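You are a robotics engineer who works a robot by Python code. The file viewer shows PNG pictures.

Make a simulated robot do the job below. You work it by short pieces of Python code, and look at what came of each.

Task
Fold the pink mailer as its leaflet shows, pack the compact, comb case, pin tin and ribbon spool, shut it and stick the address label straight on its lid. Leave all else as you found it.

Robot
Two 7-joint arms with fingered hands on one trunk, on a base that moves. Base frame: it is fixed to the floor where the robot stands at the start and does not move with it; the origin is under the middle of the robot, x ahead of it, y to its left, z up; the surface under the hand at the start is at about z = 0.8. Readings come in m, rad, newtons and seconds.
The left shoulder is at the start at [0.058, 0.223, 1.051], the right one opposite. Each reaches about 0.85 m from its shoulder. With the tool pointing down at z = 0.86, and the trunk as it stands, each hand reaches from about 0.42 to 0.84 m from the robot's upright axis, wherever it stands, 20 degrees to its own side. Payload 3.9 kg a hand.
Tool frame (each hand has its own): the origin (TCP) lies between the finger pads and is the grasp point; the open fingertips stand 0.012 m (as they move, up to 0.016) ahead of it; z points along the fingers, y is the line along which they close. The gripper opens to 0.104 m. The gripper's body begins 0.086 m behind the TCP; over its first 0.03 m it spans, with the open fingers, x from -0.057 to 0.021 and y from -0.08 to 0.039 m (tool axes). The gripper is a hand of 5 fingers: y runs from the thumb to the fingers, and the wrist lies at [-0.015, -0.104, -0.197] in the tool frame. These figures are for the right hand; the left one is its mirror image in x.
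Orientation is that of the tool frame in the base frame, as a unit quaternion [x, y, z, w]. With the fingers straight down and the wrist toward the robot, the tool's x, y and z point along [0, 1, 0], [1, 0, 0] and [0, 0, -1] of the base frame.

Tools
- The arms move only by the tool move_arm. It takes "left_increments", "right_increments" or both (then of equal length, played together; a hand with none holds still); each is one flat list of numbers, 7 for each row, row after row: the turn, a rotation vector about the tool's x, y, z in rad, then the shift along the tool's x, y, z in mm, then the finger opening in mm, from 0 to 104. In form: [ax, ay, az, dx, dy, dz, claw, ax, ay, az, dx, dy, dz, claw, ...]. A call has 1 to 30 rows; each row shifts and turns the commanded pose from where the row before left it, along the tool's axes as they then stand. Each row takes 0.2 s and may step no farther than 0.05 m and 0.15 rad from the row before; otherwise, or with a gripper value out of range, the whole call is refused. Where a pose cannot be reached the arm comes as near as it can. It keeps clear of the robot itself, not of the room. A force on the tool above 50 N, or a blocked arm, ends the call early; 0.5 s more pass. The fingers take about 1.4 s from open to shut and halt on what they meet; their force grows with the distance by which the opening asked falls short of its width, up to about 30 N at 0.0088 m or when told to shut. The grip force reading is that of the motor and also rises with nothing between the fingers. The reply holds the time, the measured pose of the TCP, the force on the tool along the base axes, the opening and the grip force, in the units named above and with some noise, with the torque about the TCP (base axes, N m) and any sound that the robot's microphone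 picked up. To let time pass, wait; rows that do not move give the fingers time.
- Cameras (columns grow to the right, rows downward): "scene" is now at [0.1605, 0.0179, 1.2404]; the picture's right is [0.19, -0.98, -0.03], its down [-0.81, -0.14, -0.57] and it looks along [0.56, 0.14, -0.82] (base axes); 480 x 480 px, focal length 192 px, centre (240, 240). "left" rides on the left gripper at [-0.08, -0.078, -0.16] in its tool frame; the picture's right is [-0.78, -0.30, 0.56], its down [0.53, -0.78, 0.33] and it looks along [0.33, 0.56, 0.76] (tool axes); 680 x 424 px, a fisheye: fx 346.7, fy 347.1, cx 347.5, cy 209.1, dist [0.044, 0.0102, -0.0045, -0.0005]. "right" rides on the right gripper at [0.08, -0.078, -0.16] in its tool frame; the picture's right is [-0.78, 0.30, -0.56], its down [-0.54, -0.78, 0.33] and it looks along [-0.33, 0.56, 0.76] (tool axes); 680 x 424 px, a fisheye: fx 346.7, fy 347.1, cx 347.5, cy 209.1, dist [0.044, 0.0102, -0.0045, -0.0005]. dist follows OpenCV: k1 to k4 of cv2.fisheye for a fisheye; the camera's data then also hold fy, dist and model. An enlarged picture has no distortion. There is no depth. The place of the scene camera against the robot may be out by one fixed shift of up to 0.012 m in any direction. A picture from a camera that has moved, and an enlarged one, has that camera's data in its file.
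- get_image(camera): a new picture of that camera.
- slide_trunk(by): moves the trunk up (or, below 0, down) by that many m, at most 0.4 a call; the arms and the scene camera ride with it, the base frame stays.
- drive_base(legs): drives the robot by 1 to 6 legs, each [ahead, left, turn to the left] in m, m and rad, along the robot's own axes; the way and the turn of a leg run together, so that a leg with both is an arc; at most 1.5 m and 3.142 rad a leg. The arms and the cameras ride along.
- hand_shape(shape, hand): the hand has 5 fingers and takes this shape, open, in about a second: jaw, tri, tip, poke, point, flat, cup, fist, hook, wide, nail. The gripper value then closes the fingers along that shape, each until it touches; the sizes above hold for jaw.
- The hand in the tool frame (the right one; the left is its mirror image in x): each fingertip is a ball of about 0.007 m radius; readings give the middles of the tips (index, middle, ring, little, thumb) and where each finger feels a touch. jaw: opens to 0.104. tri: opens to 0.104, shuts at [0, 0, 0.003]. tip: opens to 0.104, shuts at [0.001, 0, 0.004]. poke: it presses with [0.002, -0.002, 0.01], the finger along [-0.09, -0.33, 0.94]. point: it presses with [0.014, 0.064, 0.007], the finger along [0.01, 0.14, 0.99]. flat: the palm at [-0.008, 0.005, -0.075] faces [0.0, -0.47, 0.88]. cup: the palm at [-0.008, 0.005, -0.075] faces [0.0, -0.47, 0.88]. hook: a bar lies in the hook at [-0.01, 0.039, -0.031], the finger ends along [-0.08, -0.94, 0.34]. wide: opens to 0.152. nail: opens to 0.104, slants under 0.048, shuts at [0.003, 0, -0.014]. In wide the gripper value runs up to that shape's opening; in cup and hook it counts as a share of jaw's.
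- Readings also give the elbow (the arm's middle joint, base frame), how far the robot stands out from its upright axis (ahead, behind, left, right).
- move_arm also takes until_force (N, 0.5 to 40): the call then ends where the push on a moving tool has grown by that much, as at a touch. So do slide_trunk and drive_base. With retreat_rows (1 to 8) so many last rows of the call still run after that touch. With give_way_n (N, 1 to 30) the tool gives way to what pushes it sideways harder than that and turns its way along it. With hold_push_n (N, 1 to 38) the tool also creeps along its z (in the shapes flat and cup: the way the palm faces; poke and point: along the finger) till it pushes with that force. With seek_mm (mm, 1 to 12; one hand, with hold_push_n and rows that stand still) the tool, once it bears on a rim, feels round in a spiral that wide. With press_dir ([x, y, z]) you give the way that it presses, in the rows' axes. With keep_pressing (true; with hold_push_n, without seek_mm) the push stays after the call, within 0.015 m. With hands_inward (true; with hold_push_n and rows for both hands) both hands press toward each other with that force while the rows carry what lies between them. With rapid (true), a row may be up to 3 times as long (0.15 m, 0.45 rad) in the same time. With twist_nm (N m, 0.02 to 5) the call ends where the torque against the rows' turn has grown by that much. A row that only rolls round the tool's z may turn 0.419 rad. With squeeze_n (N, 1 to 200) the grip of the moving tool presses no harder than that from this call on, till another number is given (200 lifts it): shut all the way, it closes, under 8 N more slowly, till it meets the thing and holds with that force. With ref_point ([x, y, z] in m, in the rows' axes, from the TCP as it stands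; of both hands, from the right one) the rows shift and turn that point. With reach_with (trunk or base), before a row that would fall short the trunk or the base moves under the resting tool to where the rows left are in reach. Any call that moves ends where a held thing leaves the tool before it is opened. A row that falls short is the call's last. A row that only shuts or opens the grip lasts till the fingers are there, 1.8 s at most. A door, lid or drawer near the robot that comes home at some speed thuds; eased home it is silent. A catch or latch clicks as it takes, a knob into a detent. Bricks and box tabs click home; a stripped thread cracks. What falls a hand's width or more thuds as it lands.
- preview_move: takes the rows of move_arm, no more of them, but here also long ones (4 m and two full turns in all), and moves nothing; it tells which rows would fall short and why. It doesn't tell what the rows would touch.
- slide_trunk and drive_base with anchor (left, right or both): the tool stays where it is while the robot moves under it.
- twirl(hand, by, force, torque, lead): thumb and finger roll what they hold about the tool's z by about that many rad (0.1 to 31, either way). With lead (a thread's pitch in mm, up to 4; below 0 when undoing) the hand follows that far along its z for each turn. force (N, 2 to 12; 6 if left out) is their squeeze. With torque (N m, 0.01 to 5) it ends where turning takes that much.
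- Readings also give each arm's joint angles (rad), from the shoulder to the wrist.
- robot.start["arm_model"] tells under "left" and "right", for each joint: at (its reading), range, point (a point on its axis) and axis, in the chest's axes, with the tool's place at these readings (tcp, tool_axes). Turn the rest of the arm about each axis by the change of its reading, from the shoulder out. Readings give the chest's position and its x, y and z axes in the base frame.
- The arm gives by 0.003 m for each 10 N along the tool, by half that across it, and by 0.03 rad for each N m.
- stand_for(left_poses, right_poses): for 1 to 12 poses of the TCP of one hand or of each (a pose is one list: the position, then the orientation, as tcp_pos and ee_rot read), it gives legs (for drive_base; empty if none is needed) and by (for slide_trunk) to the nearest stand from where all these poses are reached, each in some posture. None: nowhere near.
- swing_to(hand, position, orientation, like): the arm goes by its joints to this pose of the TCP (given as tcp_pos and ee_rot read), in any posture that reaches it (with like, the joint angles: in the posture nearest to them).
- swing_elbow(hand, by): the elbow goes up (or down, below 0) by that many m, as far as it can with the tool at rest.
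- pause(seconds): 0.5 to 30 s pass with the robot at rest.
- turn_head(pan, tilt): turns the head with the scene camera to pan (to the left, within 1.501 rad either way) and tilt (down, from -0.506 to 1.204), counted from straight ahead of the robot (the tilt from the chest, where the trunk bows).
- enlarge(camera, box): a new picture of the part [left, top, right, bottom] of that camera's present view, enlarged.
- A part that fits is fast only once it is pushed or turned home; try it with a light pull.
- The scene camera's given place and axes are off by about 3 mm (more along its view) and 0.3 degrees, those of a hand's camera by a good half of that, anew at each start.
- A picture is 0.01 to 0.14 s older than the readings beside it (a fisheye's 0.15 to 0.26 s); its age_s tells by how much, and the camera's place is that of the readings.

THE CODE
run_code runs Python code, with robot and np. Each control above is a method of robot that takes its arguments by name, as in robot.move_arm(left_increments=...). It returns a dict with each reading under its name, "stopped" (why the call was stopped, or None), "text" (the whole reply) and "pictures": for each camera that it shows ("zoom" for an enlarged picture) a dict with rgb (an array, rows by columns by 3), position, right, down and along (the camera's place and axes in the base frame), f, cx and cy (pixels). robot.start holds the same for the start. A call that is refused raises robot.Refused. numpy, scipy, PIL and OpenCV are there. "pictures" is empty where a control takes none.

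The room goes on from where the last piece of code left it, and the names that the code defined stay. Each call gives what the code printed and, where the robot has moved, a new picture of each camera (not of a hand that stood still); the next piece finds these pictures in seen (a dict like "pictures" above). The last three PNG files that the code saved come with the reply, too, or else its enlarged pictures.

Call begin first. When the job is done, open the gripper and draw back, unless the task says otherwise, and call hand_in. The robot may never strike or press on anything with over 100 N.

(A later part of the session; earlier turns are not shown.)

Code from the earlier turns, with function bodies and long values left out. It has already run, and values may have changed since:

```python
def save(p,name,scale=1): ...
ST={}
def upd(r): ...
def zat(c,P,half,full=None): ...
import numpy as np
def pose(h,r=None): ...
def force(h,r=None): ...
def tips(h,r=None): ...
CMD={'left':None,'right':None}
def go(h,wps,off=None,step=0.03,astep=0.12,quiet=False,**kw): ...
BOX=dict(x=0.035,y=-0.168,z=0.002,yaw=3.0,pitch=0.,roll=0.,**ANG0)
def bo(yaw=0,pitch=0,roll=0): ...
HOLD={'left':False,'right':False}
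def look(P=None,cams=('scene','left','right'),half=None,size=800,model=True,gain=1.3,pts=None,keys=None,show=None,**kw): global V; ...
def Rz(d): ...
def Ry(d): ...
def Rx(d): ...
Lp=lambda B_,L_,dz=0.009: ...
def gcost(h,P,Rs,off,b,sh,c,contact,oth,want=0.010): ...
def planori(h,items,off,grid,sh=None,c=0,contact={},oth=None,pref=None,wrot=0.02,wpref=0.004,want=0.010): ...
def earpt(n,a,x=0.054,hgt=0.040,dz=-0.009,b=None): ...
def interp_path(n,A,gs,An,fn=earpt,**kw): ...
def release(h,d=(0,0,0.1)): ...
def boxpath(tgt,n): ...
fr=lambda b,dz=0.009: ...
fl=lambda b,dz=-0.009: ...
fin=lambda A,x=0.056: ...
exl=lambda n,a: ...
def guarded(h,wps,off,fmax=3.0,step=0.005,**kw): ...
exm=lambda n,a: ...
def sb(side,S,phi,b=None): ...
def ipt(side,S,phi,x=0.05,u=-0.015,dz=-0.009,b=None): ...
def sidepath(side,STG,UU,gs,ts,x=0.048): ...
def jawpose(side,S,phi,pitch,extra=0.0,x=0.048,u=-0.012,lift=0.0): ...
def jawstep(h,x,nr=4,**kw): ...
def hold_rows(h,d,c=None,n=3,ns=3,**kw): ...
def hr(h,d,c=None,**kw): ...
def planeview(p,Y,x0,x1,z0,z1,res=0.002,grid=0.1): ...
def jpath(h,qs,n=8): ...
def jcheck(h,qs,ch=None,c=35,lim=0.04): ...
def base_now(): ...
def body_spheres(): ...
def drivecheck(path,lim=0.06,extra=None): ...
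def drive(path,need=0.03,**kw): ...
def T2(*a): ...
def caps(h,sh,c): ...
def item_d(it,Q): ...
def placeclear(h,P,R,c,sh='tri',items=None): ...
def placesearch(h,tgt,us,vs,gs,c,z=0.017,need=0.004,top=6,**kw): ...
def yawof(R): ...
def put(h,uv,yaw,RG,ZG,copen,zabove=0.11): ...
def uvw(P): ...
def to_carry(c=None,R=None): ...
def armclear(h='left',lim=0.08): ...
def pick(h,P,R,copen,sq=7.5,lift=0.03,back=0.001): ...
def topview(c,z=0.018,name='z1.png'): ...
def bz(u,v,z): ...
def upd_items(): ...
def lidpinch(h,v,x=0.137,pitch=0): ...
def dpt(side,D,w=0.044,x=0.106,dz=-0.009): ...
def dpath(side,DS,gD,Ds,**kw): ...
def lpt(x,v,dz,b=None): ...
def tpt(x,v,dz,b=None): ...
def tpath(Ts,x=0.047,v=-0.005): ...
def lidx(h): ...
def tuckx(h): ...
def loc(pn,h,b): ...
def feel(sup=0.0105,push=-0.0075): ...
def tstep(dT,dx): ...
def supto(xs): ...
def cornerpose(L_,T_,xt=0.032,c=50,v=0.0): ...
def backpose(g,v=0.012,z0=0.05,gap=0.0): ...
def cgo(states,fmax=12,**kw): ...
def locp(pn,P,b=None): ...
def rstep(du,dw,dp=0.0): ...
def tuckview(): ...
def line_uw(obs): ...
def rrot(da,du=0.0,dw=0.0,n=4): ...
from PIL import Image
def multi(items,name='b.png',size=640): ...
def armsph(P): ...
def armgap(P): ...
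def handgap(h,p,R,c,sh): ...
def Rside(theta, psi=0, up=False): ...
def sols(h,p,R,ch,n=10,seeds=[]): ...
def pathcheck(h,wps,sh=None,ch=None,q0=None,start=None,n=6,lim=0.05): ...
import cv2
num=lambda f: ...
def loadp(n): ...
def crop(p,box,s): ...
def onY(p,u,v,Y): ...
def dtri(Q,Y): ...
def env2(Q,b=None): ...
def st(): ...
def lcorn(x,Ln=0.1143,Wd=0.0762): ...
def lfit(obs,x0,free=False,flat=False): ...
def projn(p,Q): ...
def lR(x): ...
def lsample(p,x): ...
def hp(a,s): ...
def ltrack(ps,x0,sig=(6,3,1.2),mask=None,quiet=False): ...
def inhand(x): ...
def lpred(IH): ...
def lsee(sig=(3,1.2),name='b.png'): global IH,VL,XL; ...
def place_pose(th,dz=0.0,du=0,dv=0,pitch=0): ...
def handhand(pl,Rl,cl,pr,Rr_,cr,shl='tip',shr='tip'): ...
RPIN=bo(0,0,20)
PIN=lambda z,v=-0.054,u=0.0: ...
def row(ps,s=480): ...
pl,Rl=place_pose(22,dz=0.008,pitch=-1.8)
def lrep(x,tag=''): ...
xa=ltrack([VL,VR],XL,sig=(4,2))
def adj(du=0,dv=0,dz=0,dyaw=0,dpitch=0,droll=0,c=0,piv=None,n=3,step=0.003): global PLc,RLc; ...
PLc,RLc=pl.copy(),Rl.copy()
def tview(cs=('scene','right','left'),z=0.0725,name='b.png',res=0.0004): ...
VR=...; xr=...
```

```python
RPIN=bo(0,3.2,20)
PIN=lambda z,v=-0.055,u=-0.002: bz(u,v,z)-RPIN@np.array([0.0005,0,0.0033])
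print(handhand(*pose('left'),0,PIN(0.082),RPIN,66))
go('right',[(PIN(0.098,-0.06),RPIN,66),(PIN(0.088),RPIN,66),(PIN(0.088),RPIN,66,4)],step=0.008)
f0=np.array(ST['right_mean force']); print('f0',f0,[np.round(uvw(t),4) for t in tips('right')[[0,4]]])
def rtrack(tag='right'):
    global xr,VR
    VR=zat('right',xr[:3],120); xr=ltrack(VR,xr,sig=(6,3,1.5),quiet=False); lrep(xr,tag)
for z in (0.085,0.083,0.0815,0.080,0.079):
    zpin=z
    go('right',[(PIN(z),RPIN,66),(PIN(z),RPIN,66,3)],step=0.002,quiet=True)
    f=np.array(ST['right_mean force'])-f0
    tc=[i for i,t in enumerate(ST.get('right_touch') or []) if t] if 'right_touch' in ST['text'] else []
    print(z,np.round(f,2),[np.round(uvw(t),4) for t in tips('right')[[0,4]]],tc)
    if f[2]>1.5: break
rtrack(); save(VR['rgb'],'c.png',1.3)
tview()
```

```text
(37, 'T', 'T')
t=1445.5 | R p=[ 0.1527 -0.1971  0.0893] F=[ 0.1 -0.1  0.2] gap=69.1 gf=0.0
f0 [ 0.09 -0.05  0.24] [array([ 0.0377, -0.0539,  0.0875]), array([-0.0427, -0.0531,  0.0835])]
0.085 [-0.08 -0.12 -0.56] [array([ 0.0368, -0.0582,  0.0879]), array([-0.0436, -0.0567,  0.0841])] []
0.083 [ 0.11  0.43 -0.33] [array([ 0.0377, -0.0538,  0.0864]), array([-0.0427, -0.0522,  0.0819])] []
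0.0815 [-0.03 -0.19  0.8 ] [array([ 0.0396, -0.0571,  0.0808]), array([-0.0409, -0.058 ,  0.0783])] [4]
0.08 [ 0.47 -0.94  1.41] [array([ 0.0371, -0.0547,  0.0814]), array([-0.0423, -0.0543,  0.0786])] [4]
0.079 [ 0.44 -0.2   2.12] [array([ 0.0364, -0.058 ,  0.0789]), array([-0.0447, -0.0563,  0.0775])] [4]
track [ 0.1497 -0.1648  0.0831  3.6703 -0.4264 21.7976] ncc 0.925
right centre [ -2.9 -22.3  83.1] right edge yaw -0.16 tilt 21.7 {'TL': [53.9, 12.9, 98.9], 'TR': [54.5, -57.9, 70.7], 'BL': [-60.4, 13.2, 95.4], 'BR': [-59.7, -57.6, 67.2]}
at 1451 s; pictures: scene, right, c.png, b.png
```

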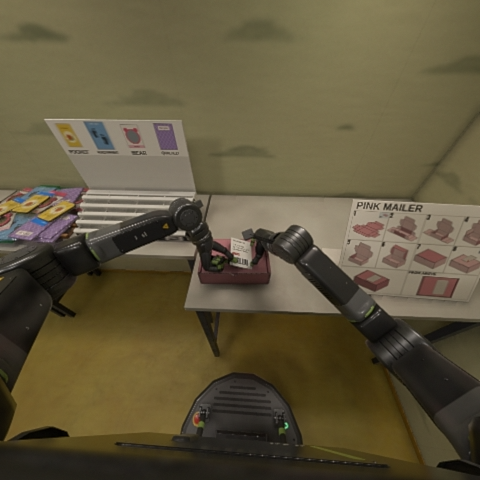

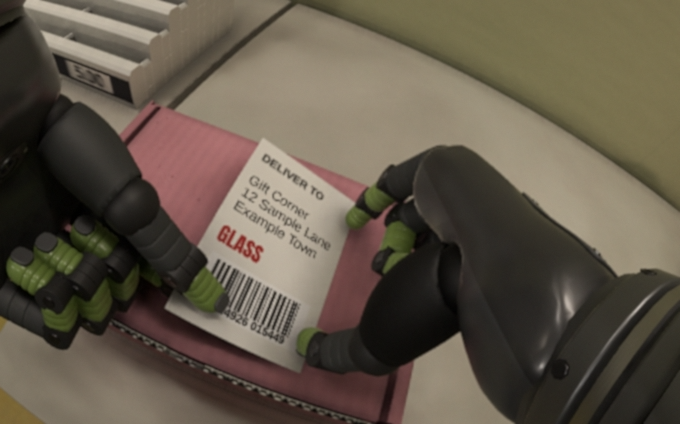

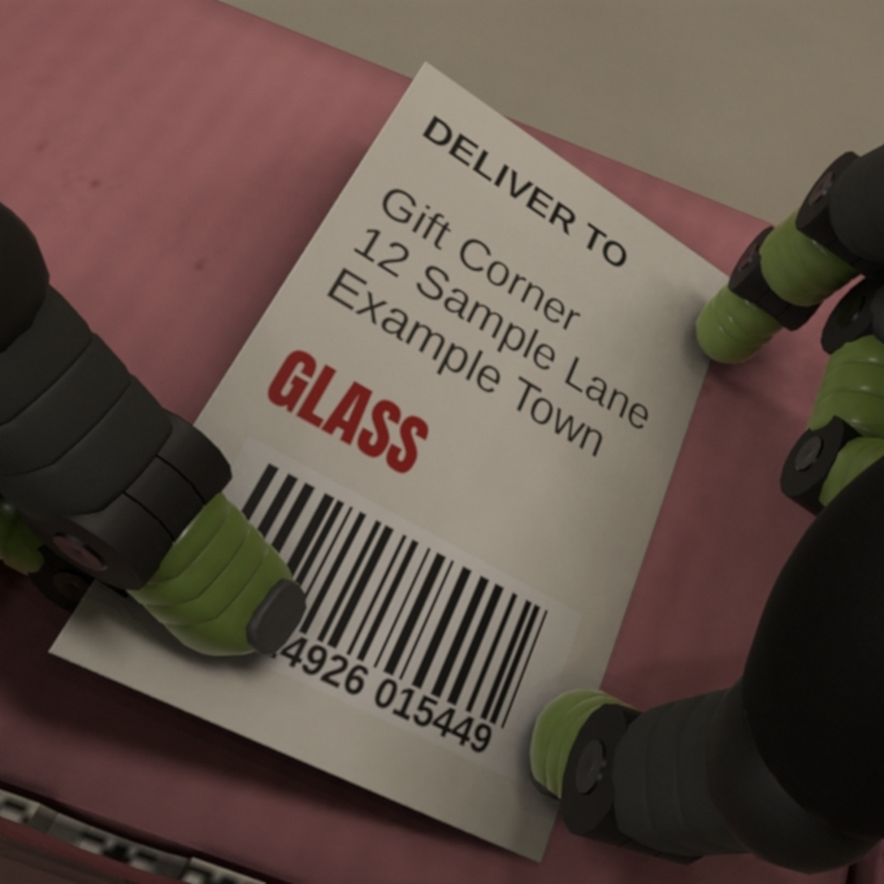

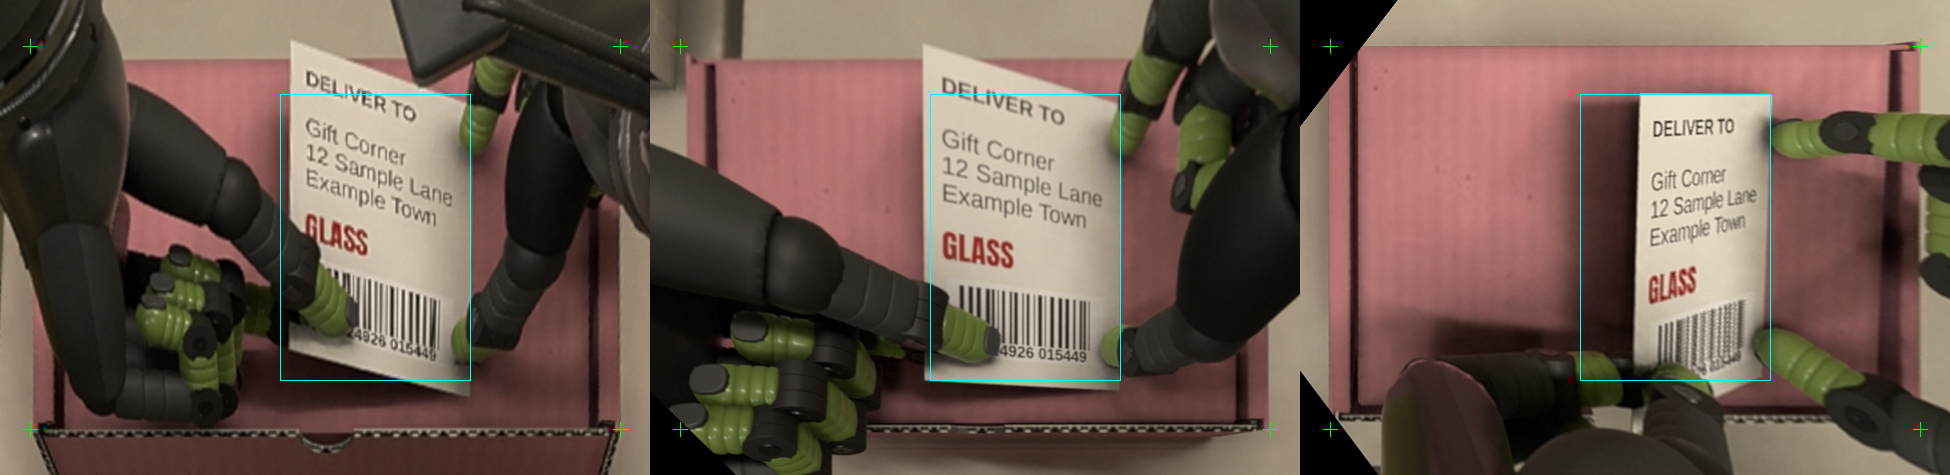

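```python
PRc,RRc=PIN(zpin),RPIN.copy()
def adjr(du=0,dv=0,dz=0,dyaw=0,dpitch=0,piv=None,c=66,n=3,step=0.002,**kw):
    global PRc,RRc
    RB=Rz(BOX['yaw']); D=RB@Rz(dyaw)@Ry(dpitch)@RB.T
    piv=PRc+RRc@np.array([0,-0.0404,0.003]) if piv is None else piv
    PRc=piv+D@(PRc-piv)+RB@np.array([du,dv,dz]); RRc=D@RRc
    go('right',[(PRc,RRc,c),(PRc,RRc,c,n)],step=step,astep=0.02,quiet=True,**kw)
    f=np.array(ST['right_mean force'])-f0
    tc=[i for i,t in enumerate(ST.get('right_touch') or []) if t] if 'right_touch' in ST['text'] else []
    print('R f',np.round(f,2),[np.round(uvw(t),4) for t in tips('right')[[0,4]]],tc); return f,tc
adjr(dyaw=2.5)
for i in range(3):
    f,tc=adjr(dpitch=0.7)
    if 0 in tc: break
rtrack(); save(VR['rgb'],'c.png',1.3)
tview()
```

```text
R f [ 1.03 -1.77  2.39] [array([ 0.0374, -0.0522,  0.0811]), array([-0.0441, -0.0547,  0.0774])] [4]
R f [-0.35 -0.74  2.55] [array([ 0.0352, -0.0517,  0.0798]), array([-0.0426, -0.0538,  0.0782])] [0, 4]
track [ 0.1494 -0.1655  0.0846  4.0173 -0.0517 22.4236] ncc 0.892
right centre [ -3.2 -23.   84.6] right edge yaw 0.28 tilt 22.4 {'TL': [53.3, 12.5, 100.7], 'TR': [54.5, -57.9, 71.7], 'BL': [-60.9, 12.0, 97.5], 'BR': [-59.8, -58.5, 68.5]}
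at 1454 s; pictures: scene, right, c.png, b.png
```

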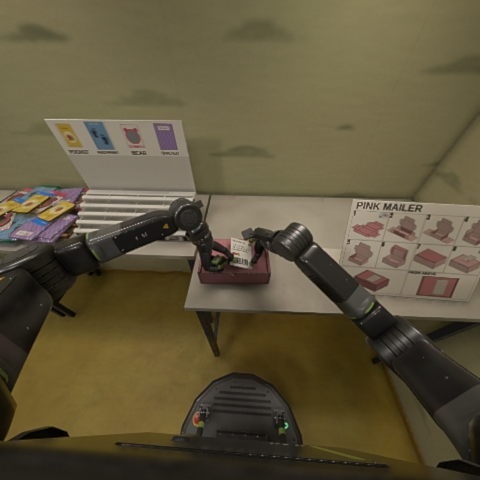

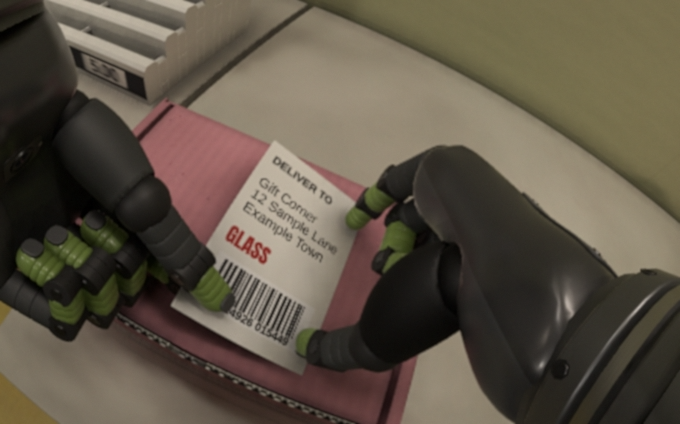

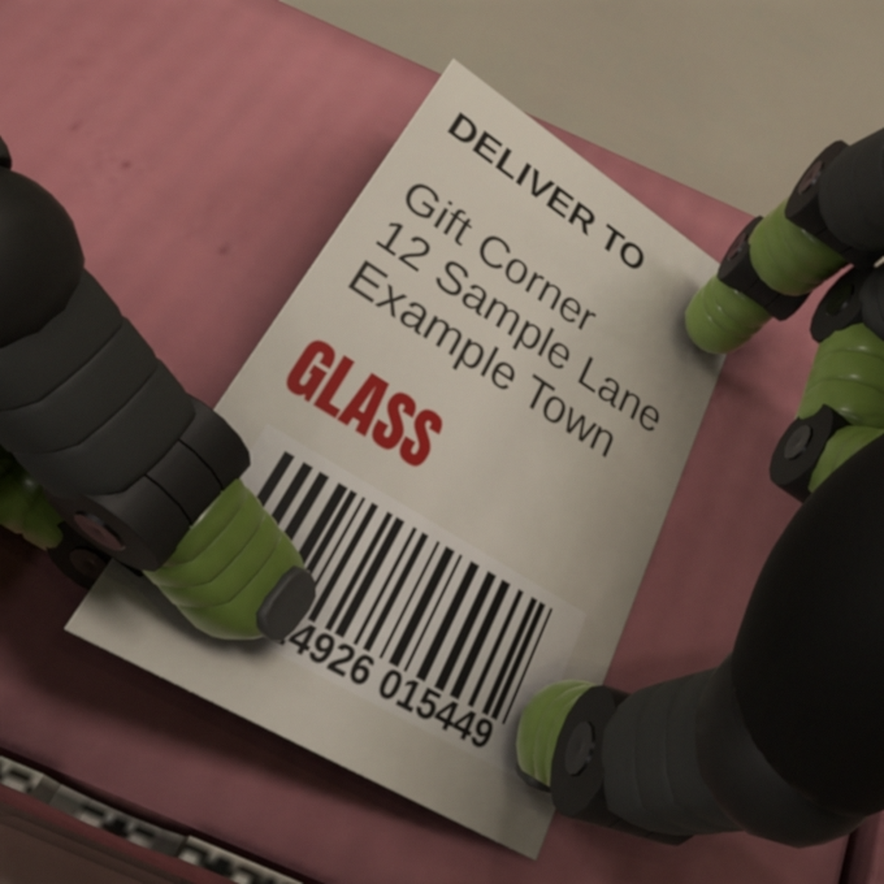

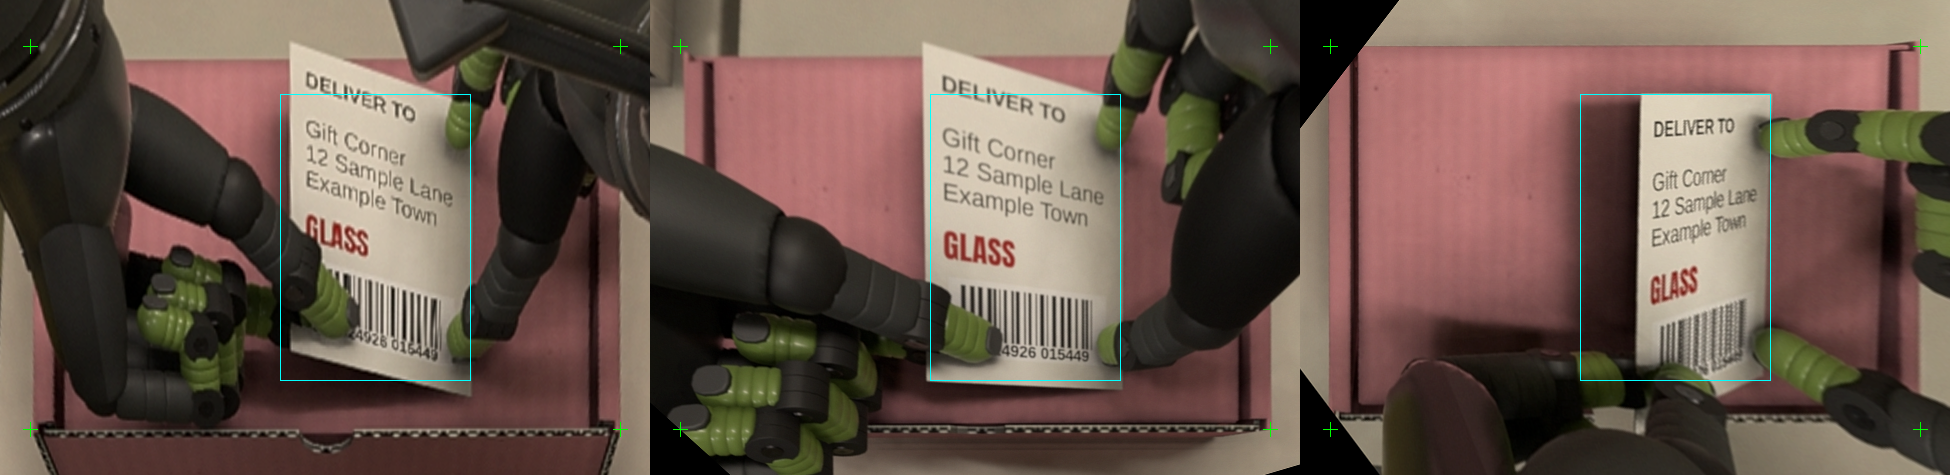

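```python
pdir=(pose('right')[1].T@np.array([0,0,-1.0])).tolist()
r=robot.move_arm(right_increments=[0,0,0,0,0,0,66]*4,hold_push_n=3,keep_pressing=True,press_dir=pdir); upd(r)
print(r['stopped'],np.round(force('right'),2),ST.get('right_touch'))
HOLD['left']=False
r=adj(c=7,n=3)
print(ST['stopped'],ST.get('left_touch') if 'left_touch' in ST['text'] else None,ST.get('right_touch') if 'right_touch' in ST['text'] else None, force('right'), [np.round(uvw(t),4) for t in tips('left')[[0,4]]])
xr[5]-=2; rtrack(); save(VR['rgb'],'c.png',1.3)
tview()
```

```text
None [-0.72 -1.15  2.8 ] [[0.004, 0.0415, 0.012], None, None, None, [0.0054, -0.0428, 0.0122]]
t=1457.5 | L p=[ 0.1053 -0.144   0.0895] F=[ 0.  -0.3 -0.1] gap=5.5 gf=0.1
None None [[0.0029, 0.0448, 0.0123], None, None, None, [-0.004, -0.0448, 0.012]] [ 0.0452 -0.219   3.1   ] [array([-0.0463,  0.0034,  0.0787]), array([-0.0457, -0.0077,  0.0973])]
track [ 0.1485 -0.164   0.0803  4.0706 -0.179  18.1407] ncc 0.821
right centre [ -4.  -21.5  80.3] right edge yaw 0.40 tilt 18.1 {'TL': [52.5, 15.1, 93.6], 'TR': [53.6, -57.3, 69.9], 'BL': [-61.7, 14.3, 90.7], 'BR': [-60.6, -58.1, 67.1]}
at 1458 s; pictures: scene, left, c.png, b.png
```

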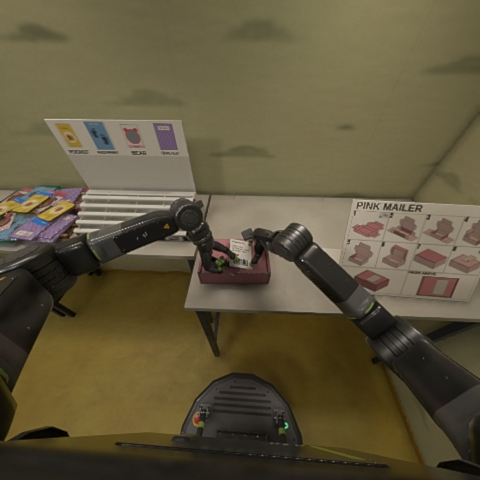

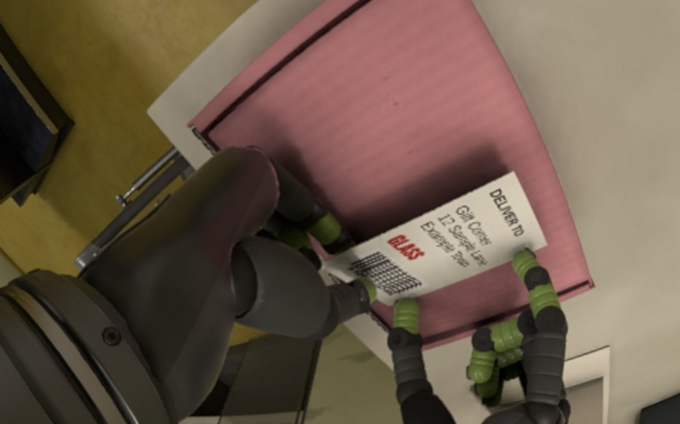

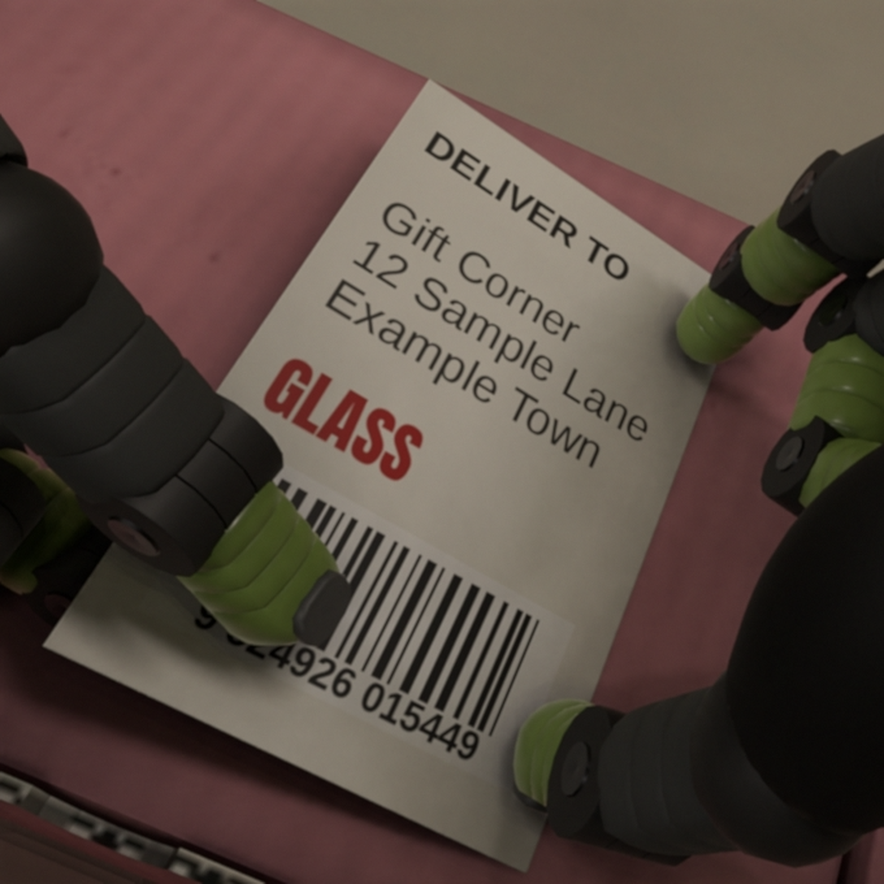

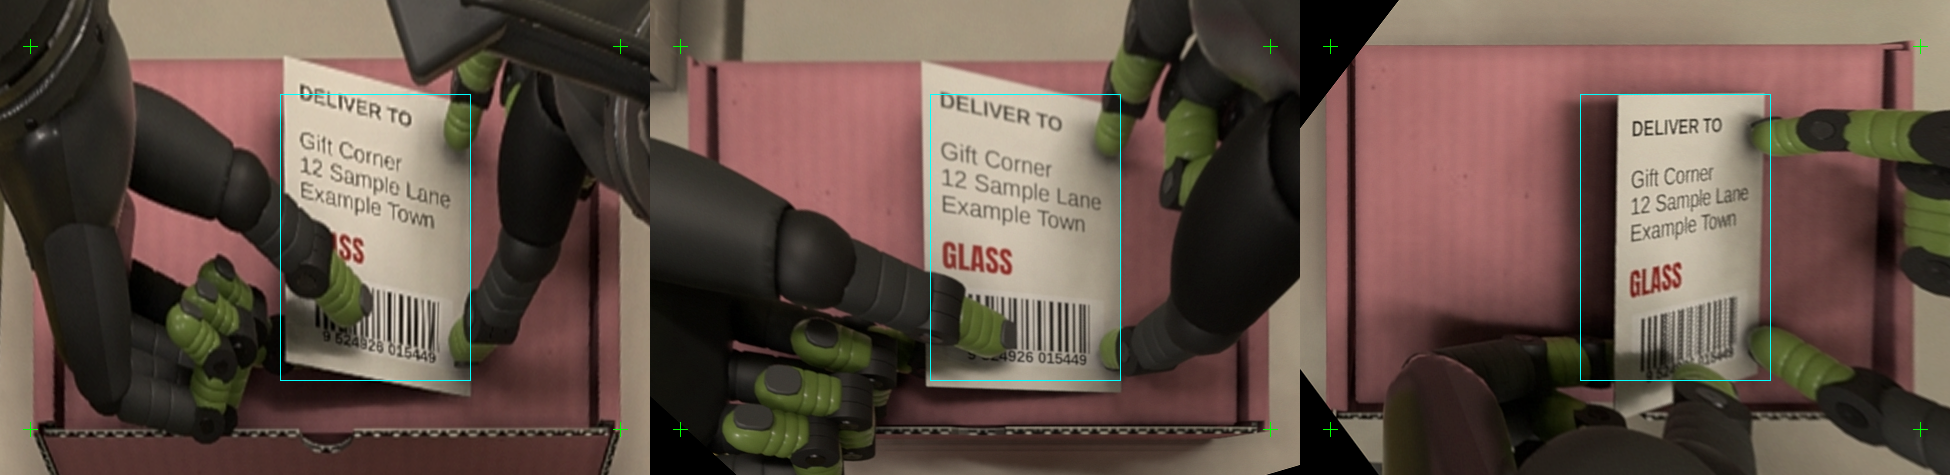

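```python
adj(dv=0.012,dz=0.001,c=7,step=0.002,n=2)
xr[5]-=3; xr[2]-=0.002; rtrack()
print(force('left'),force('right'),[np.round(uvw(t),4) for t in tips('left')[[0,4]]])
adj(dv=0.016,dz=0.0,c=7,step=0.002,n=3)
print(force('left'),force('right'),[np.round(uvw(t),4) for t in tips('left')[[0,4]]], ST['text'].count('heard'))
VR=zat('right',xr[:3],130); save(VR['rgb'],'c.png',1.3)
tview()
```

```text
t=1459.3 | L p=[ 0.1032 -0.1346  0.0916] F=[-0.   0.1  0.2] gap=5.5 gf=0.1
track [ 0.149  -0.1635  0.0795  4.0813 -0.4743 17.1843] ncc 0.931
right centre [ -3.5 -21.   79.5] right edge yaw 0.35 tilt 17.1 {'TL': [53.0, 15.8, 92.3], 'TR': [54.1, -57.0, 69.9], 'BL': [-61.2, 15.1, 89.0], 'BR': [-60.1, -57.7, 66.6]}
[ 0.0904 -0.438  -0.7   ] [-1.4106 -0.2456  1.8   ] [array([-0.0479,  0.0129,  0.0808]), array([-0.0472,  0.0019,  0.0994])]
t=1461.8 | L p=[ 0.1041 -0.1148  0.092 ] F=[-0.2  0.2  0.4] gap=5.5 gf=0.1
[0.1481 0.1676 0.5   ] [ 0.0647 -0.5346  2.1   ] [array([-0.0458,  0.0327,  0.0812]), array([-0.0451,  0.0214,  0.0997])] 0
at 1462 s; pictures: scene, left, c.png, b.png
```

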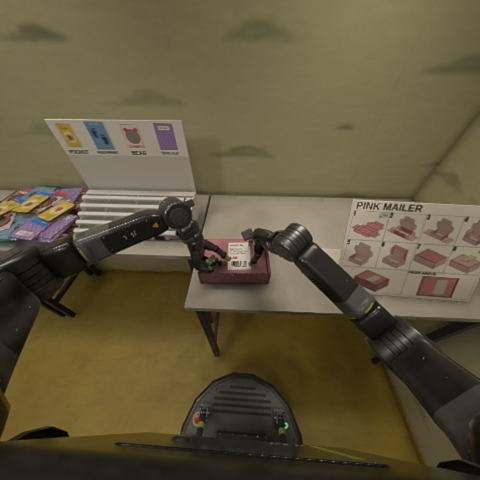

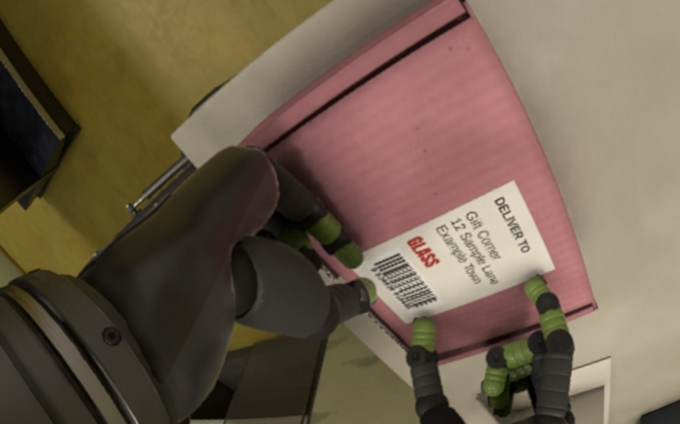

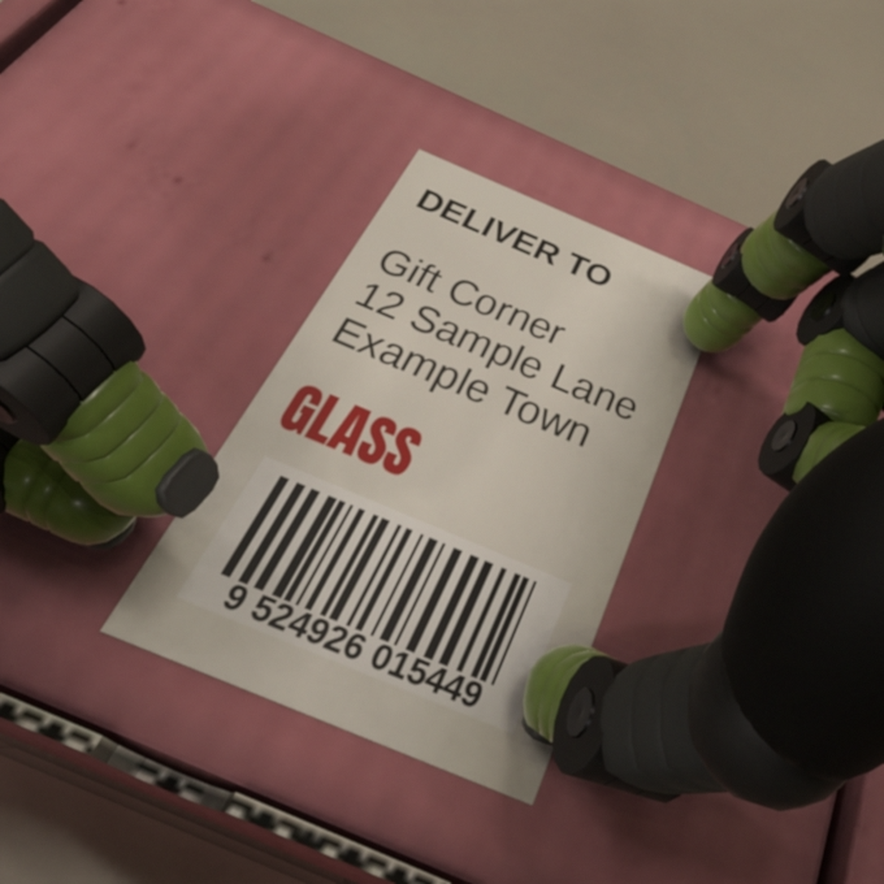

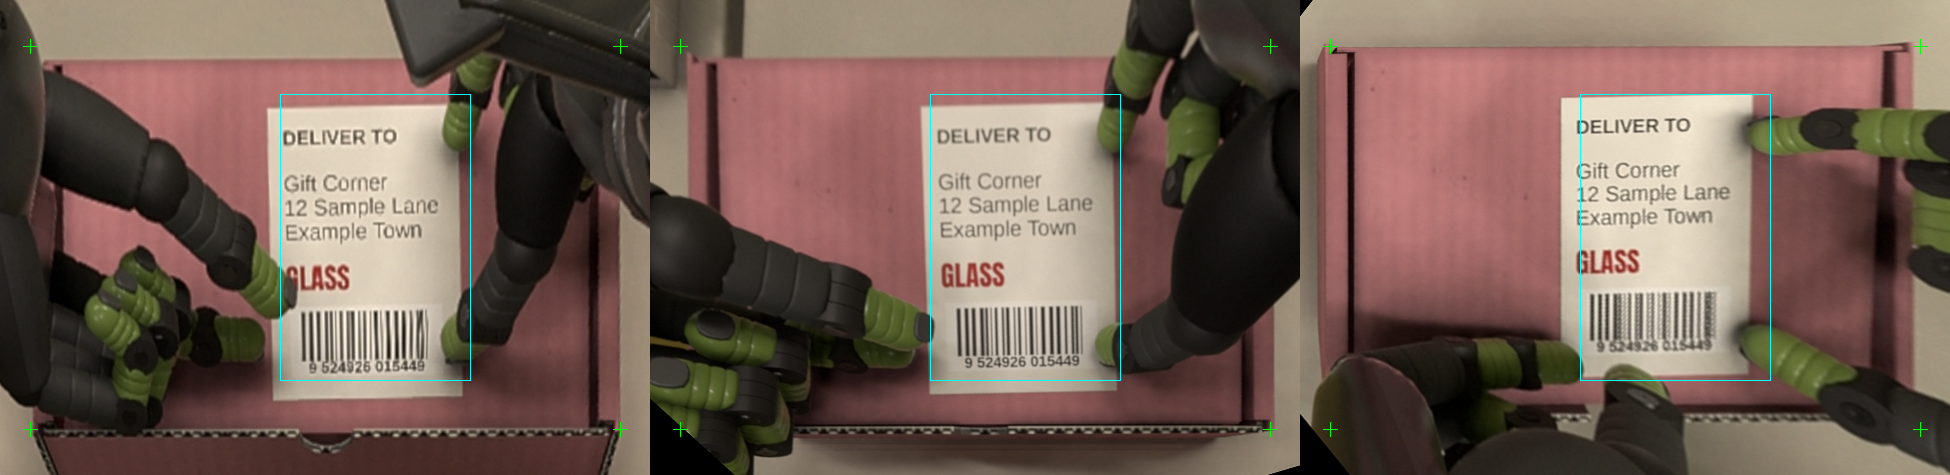

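```python
adj(dv=0.015,dz=0.02,c=7,step=0.005,n=1)
adj(dv=0.02,dz=0.04,c=7,step=0.012,n=3)
x0=np.array([*bz(-0.003,-0.017,0.069),BOX['yaw']+1,-1.8,0])
xr=x0; rtrack()
VL=zat('left',x0[:3],110); xl=ltrack(VL,xr+np.array([0.004,0.002,0,0,0,0]),sig=(6,3,1.5)); lrep(xl,'left')
VS=zat('scene',x0[:3],26); xs=ltrack(VS,xr,sig=(6,3,2)); lrep(xs,'scene')
tview(z=0.069)
```

```text
t=1463.2 | L p=[ 0.1037 -0.1024  0.1136] F=[-0.4 -0.6 -0.1] gap=5.5 gf=0.0
t=1464.8 | L p=[ 0.1033 -0.0801  0.1523] F=[0.1 0.1 0.2] gap=5.5 gf=0.0
track [ 0.1487 -0.1594  0.0701  4.6394 -2.0341  0.3275] ncc 0.951
right centre [ -3.6 -16.9  70.1] right edge yaw 1.22 tilt 0.2 {'TL': [52.7, 22.4, 72.2], 'TR': [54.3, -53.7, 72.0], 'BL': [-61.5, 20.0, 68.1], 'BR': [-59.9, -56.2, 67.9]}
track [ 0.1521 -0.1556  0.0702  4.5151 -1.7147  0.2377] ncc 0.933
left centre [ -0.  -13.3  70.2] right edge yaw 1.10 tilt 0.1 {'TL': [56.4, 25.9, 72.0], 'TR': [57.8, -50.3, 71.9], 'BL': [-57.8, 23.7, 68.5], 'BR': [-56.4, -52.5, 68.4]}
track [ 0.1511 -0.1577  0.0665  4.5768 -2.1889  0.1908] ncc 0.931
scene centre [ -1.2 -15.3  66.5] right edge yaw 1.16 tilt 0.0 {'TL': [55.2, 24.0, 68.7], 'TR': [56.7, -52.2, 68.7], 'BL': [-59.0, 21.6, 64.3], 'BR': [-57.5, -54.5, 64.3]}
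at 1465 s; pictures: scene, left, b.png
```

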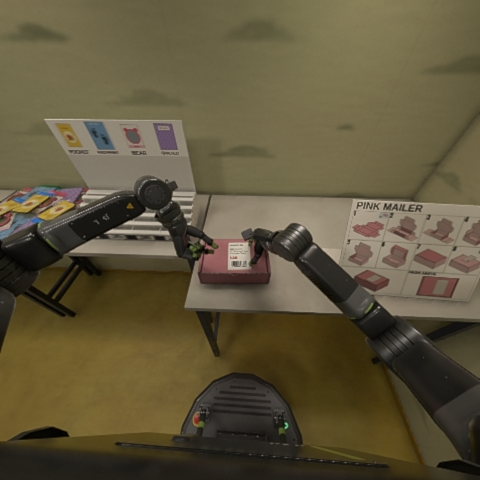

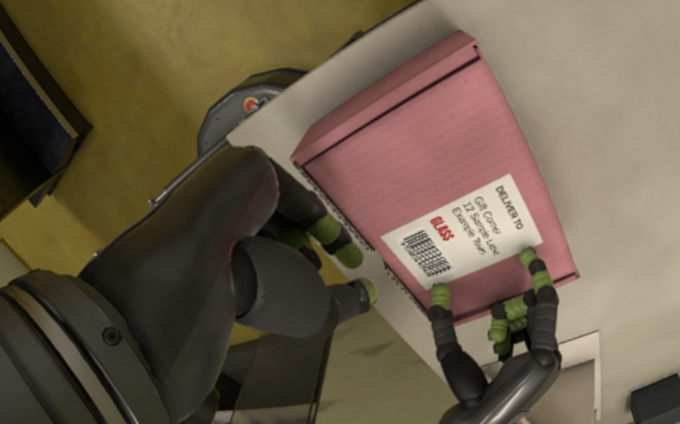

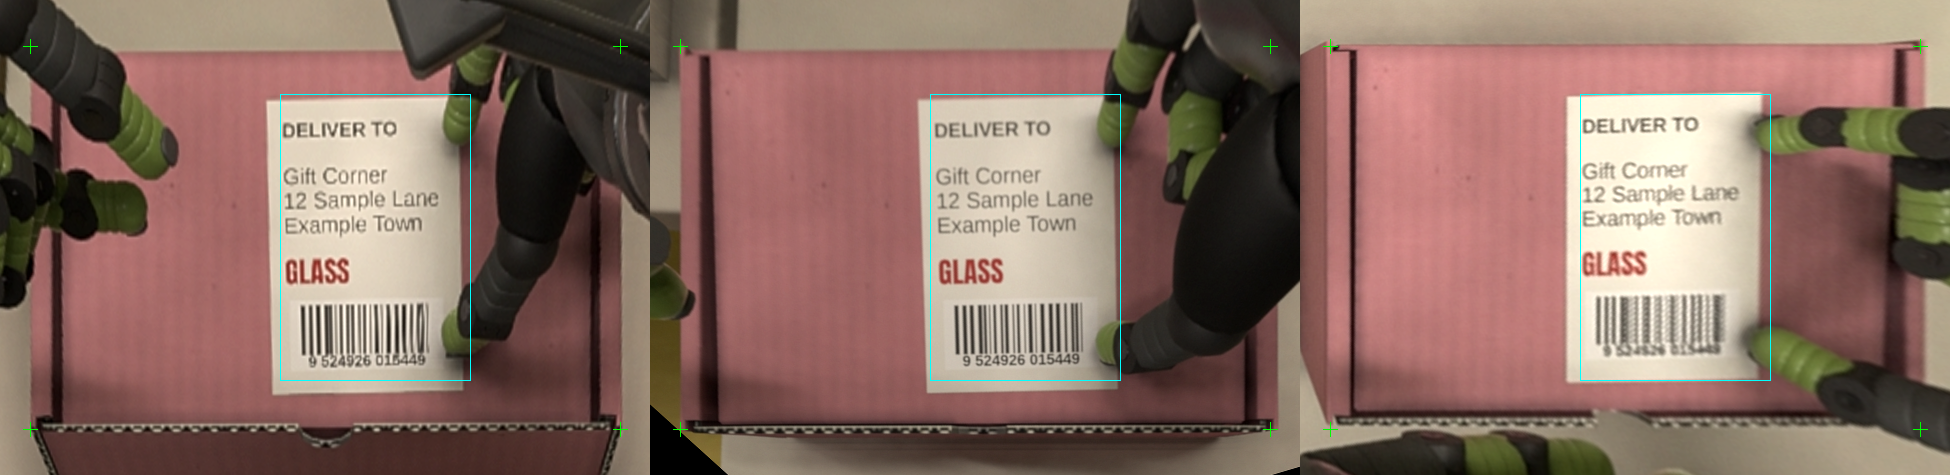

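```python
def rel_lb(c='scene'):
    p=zat(c,bz(0,-0.01,0.069),{'scene':48,'right':205,'left':210}[c]); return p
B0=rel_lb('left'); S0=rel_lb('scene')
Rn=pose('right')[1]; RB=Rz(BOX['yaw'])
d=Rn.T@(RB@np.array([0,-1.0,0])); w=Rn.T@np.array([0,0,np.radians(-0.25)])
rows=([*w,*d,66])*4+[0,0,0,0,0,0,66]*3
r=robot.move_arm(right_increments=[float(a) for a in rows],hold_push_n=2.5,press_dir=(Rn.T@np.array([0,0,-1.0])).tolist()); upd(r); CMD['right']=None
print(r['stopped'],ST['right_mean force'],[np.round(uvw(t),4) for t in tips('right')[[0,4]]],ST.get('right_touch'))
VL=zat('left',x0[:3],110); xl=ltrack(VL,xl,sig=(6,3,1.5)); lrep(xl,'left')
VS=zat('scene',x0[:3],26); xs=ltrack(VS,xs,sig=(6,3,2)); lrep(xs,'scene')
tview(z=0.069)
```

```text
None [-0.21, 0.63, 1.99] [array([ 0.0382, -0.0564,  0.0798]), array([-0.0426, -0.054 ,  0.0784])] [None, None, None, None, [-0.0012, -0.0439, 0.0108]]
track [ 0.1521 -0.1564  0.0703  4.5602 -1.7439  0.1784] ncc 0.955
left centre [ -0.1 -14.   70.3] right edge yaw 1.15 tilt 0.0 {'TL': [56.3, 25.2, 72.1], 'TR': [57.8, -51.0, 72.1], 'BL': [-58.0, 22.9, 68.6], 'BR': [-56.4, -53.3, 68.6]}
track [ 0.1506 -0.1578  0.0671  4.5707 -2.0338  0.0489] ncc 0.958
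scene centre [ -1.6 -15.3  67.1] right edge yaw 1.16 tilt -0.1 {'TL': [54.7, 23.9, 69.1], 'TR': [56.3, -52.3, 69.2], 'BL': [-59.5, 21.6, 65.0], 'BR': [-57.9, -54.6, 65.2]}
at 1467 s; pictures: scene, right, b.png
```

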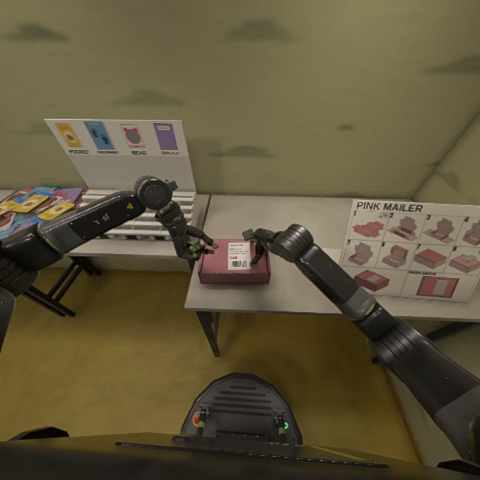

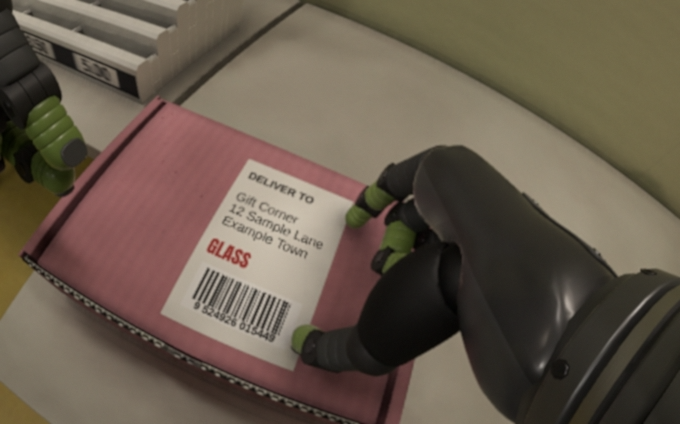

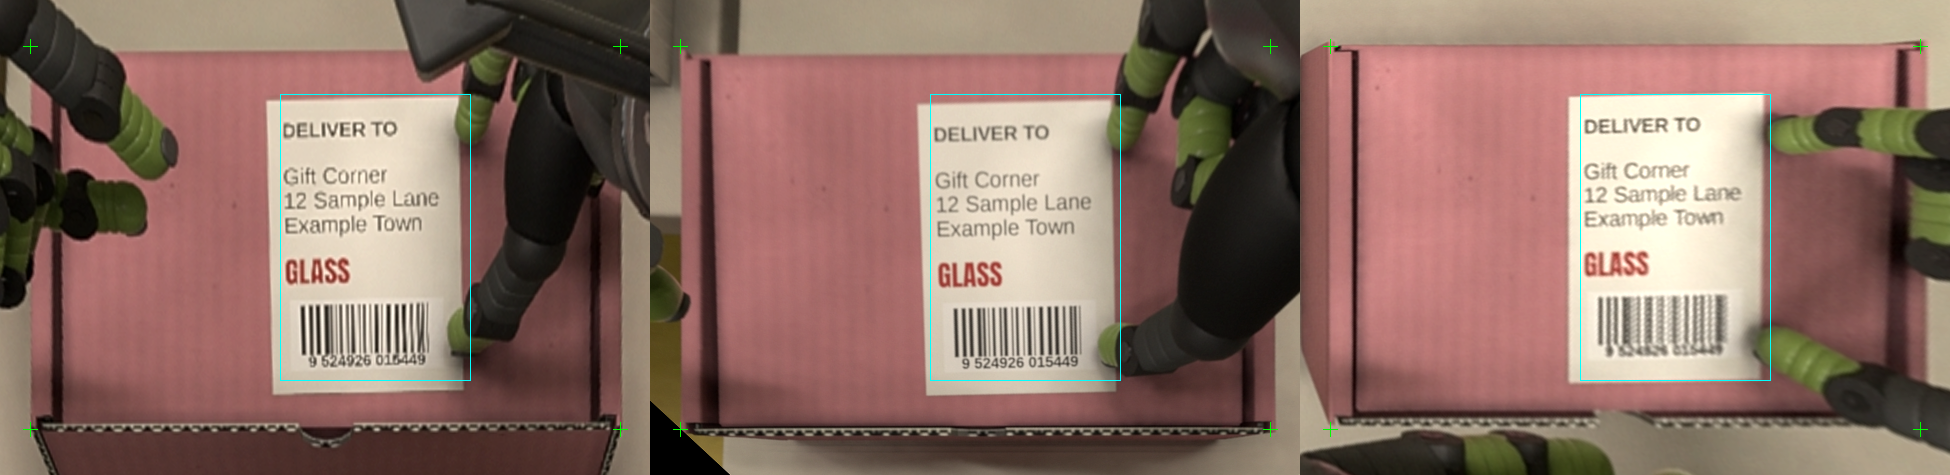

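```python
RPIN=bo(0,2.6,12)
PIN=lambda z,v=-0.017,u=-0.003: bz(u,v,z)-RPIN@np.array([0.0005,0,0.0033])
print(handhand(*pose('left'),7,PIN(0.078),RPIN,66))
go('left',[(pose('left')[0]+np.array([0,0.04,0.02]),RLc,7)],step=0.015)
p,R=pose('right')
go('right',[(p+np.array([0,0,0.012]),R,66),(PIN(0.09),RPIN,66),(PIN(0.081),RPIN,66),(PIN(0.081),RPIN,66,3)],step=0.006,astep=0.04)
f0=np.array(ST['right_mean force']); print(f0)
def hpush(F,rows,c=66,**kw):
    Rn=pose('right')[1]; RB=Rz(BOX['yaw']); out=[]
    for (du,dv,dyaw,n) in rows:
        d=Rn.T@(RB@np.array([du,dv,0.0]))*1000/n; w=Rn.T@np.array([0,0,np.radians(dyaw)/n])
        out+=[*w,*d,c]*n
    r=robot.move_arm(right_increments=[float(a) for a in out],hold_push_n=F,press_dir=(Rn.T@np.array([0,0,-1.0])).tolist(),**kw); upd(r); CMD['right']=None
    print(r['stopped'],'F',np.round(np.array(ST['right_mean force'])-f0,2),[np.round(uvw(t),4) for t in tips('right')[[0,4]]],[i for i,t in enumerate(r.get('right_touch') or []) if t],r.get('heard'))
def lchk():
    global xl,xs
    VL=zat('left',x0[:3],90); xl=ltrack(VL,xl,sig=(6,3,1.5),quiet=True); lrep(xl,'left')
hpush(2.5,[(0,0,0,8)]); lchk()
hpush(2.5,[(0,-0.005,-1.1,8),(0,0,0,3)]); lchk()
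tview(z=0.069)
```

```text
(64, 'T', 'T')
t=1468.4 | L p=[ 0.1009 -0.0438  0.1726] F=[ 1.  -0.8  0.3] gap=5.5 gf=0.1
t=1471.3 | R p=[ 0.1481 -0.1608  0.0817] F=[ 0.   0.1 -0.4] gap=66.9 gf=0.0
[-0.02  0.09 -0.37]
None F [-0.05  0.09  2.76] [array([ 0.0361, -0.0181,  0.0798]), array([-0.0446, -0.0168,  0.0768])] [4] None
left centre [  0.2 -15.1  69.6] right edge yaw 1.47 tilt -0.2 {'TL': [56.3, 24.4, 71.6], 'TR': [58.3, -51.7, 71.9], 'BL': [-57.9, 21.5, 67.4], 'BR': [-55.9, -54.7, 67.6]}
None F [ 0.28 -0.51  3.39] [array([ 0.0357, -0.0231,  0.0799]), array([-0.0447, -0.0185,  0.0776])] [4] None
left centre [ -0.5 -17.1  65.7] right edge yaw 1.27 tilt 2.0 {'TL': [55.8, 22.2, 64.6], 'TR': [57.3, -53.9, 61.9], 'BL': [-58.4, 19.7, 69.5], 'BR': [-56.8, -56.4, 66.9]}
at 1476 s; pictures: scene, right, left, b.png
```

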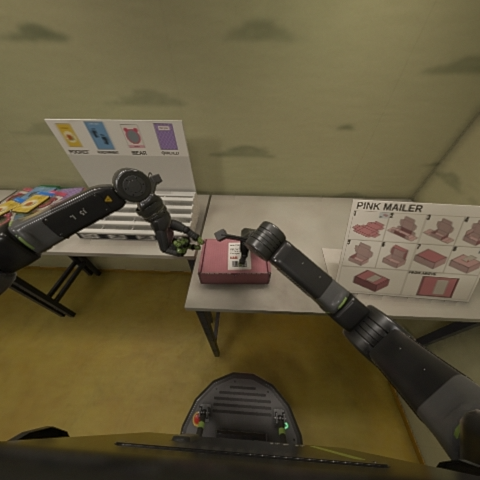

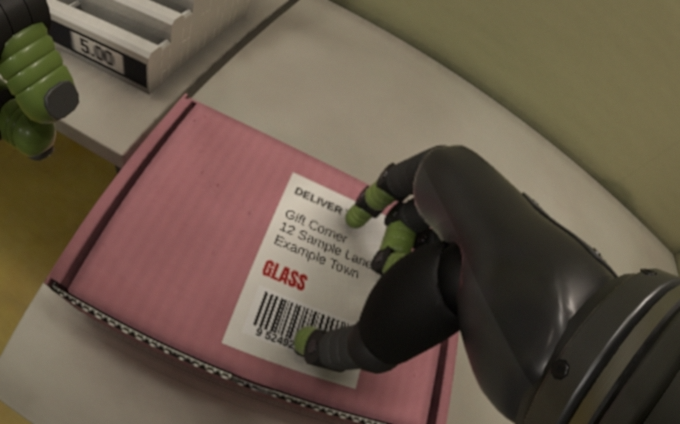

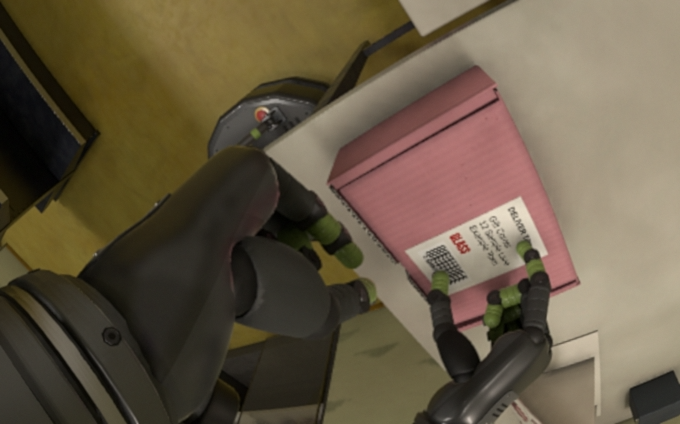

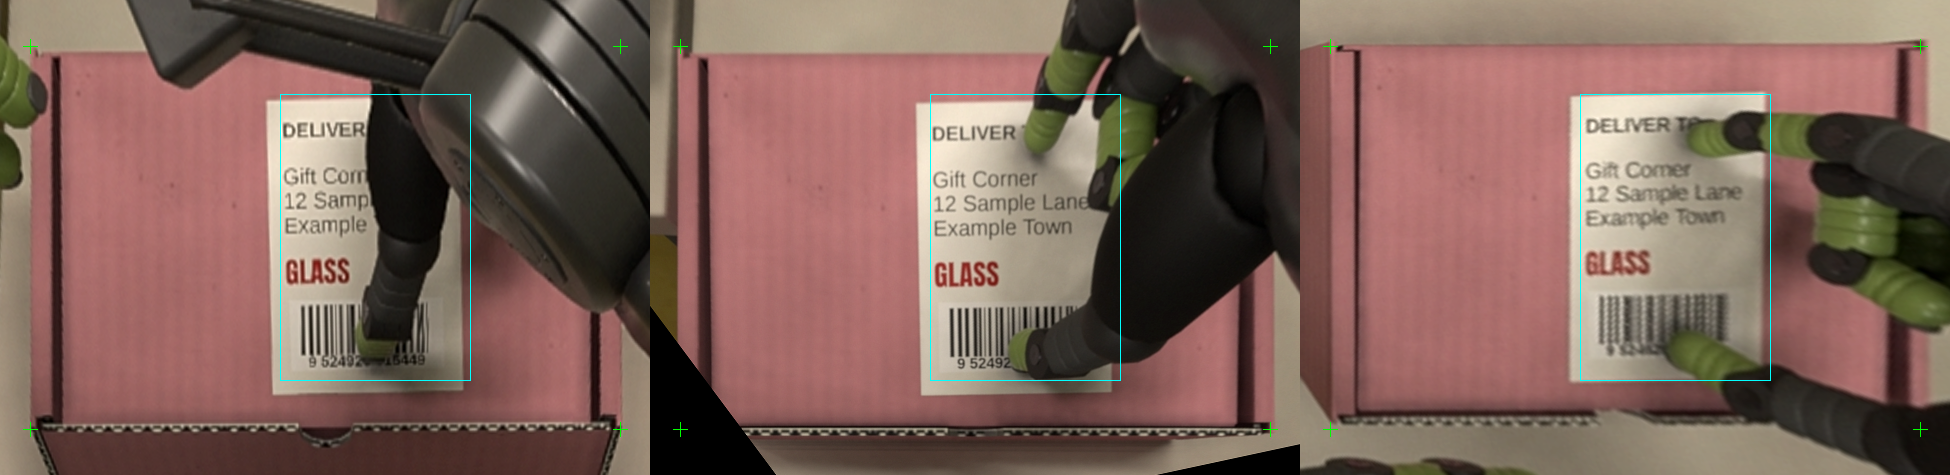

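```python
for F in (4,6,8,10):
    hpush(F,[(0,0,0,7)])
    if uvw(tips('right')[4])[2]<0.071: break
A=bz(-0.073,0.105,0.07)
save(row([zat('scene',bz(-0.03,0,0.05),45),zat('right',A,45),zat('left',bz(0,0,0.06),170)],640),'b.png',1)
```

```text
None F [ 1.18 -0.54  3.64] [array([ 0.0359, -0.0242,  0.0792]), array([-0.0443, -0.0186,  0.0781])] [0, 4] None
None F [-0.01 -1.15  6.35] [array([ 0.036 , -0.0242,  0.0795]), array([-0.0444, -0.0179,  0.077 ])] [0, 4] None
None F [-0.14 -1.19  7.97] [array([ 0.0361, -0.0236,  0.0778]), array([-0.0446, -0.0173,  0.077 ])] [4] None
None F [ 0.01 -1.48  9.82] [array([ 0.0359, -0.0228,  0.078 ]), array([-0.0449, -0.0171,  0.0766])] [0, 4] None
at 1483 s; pictures: scene, b.png
```

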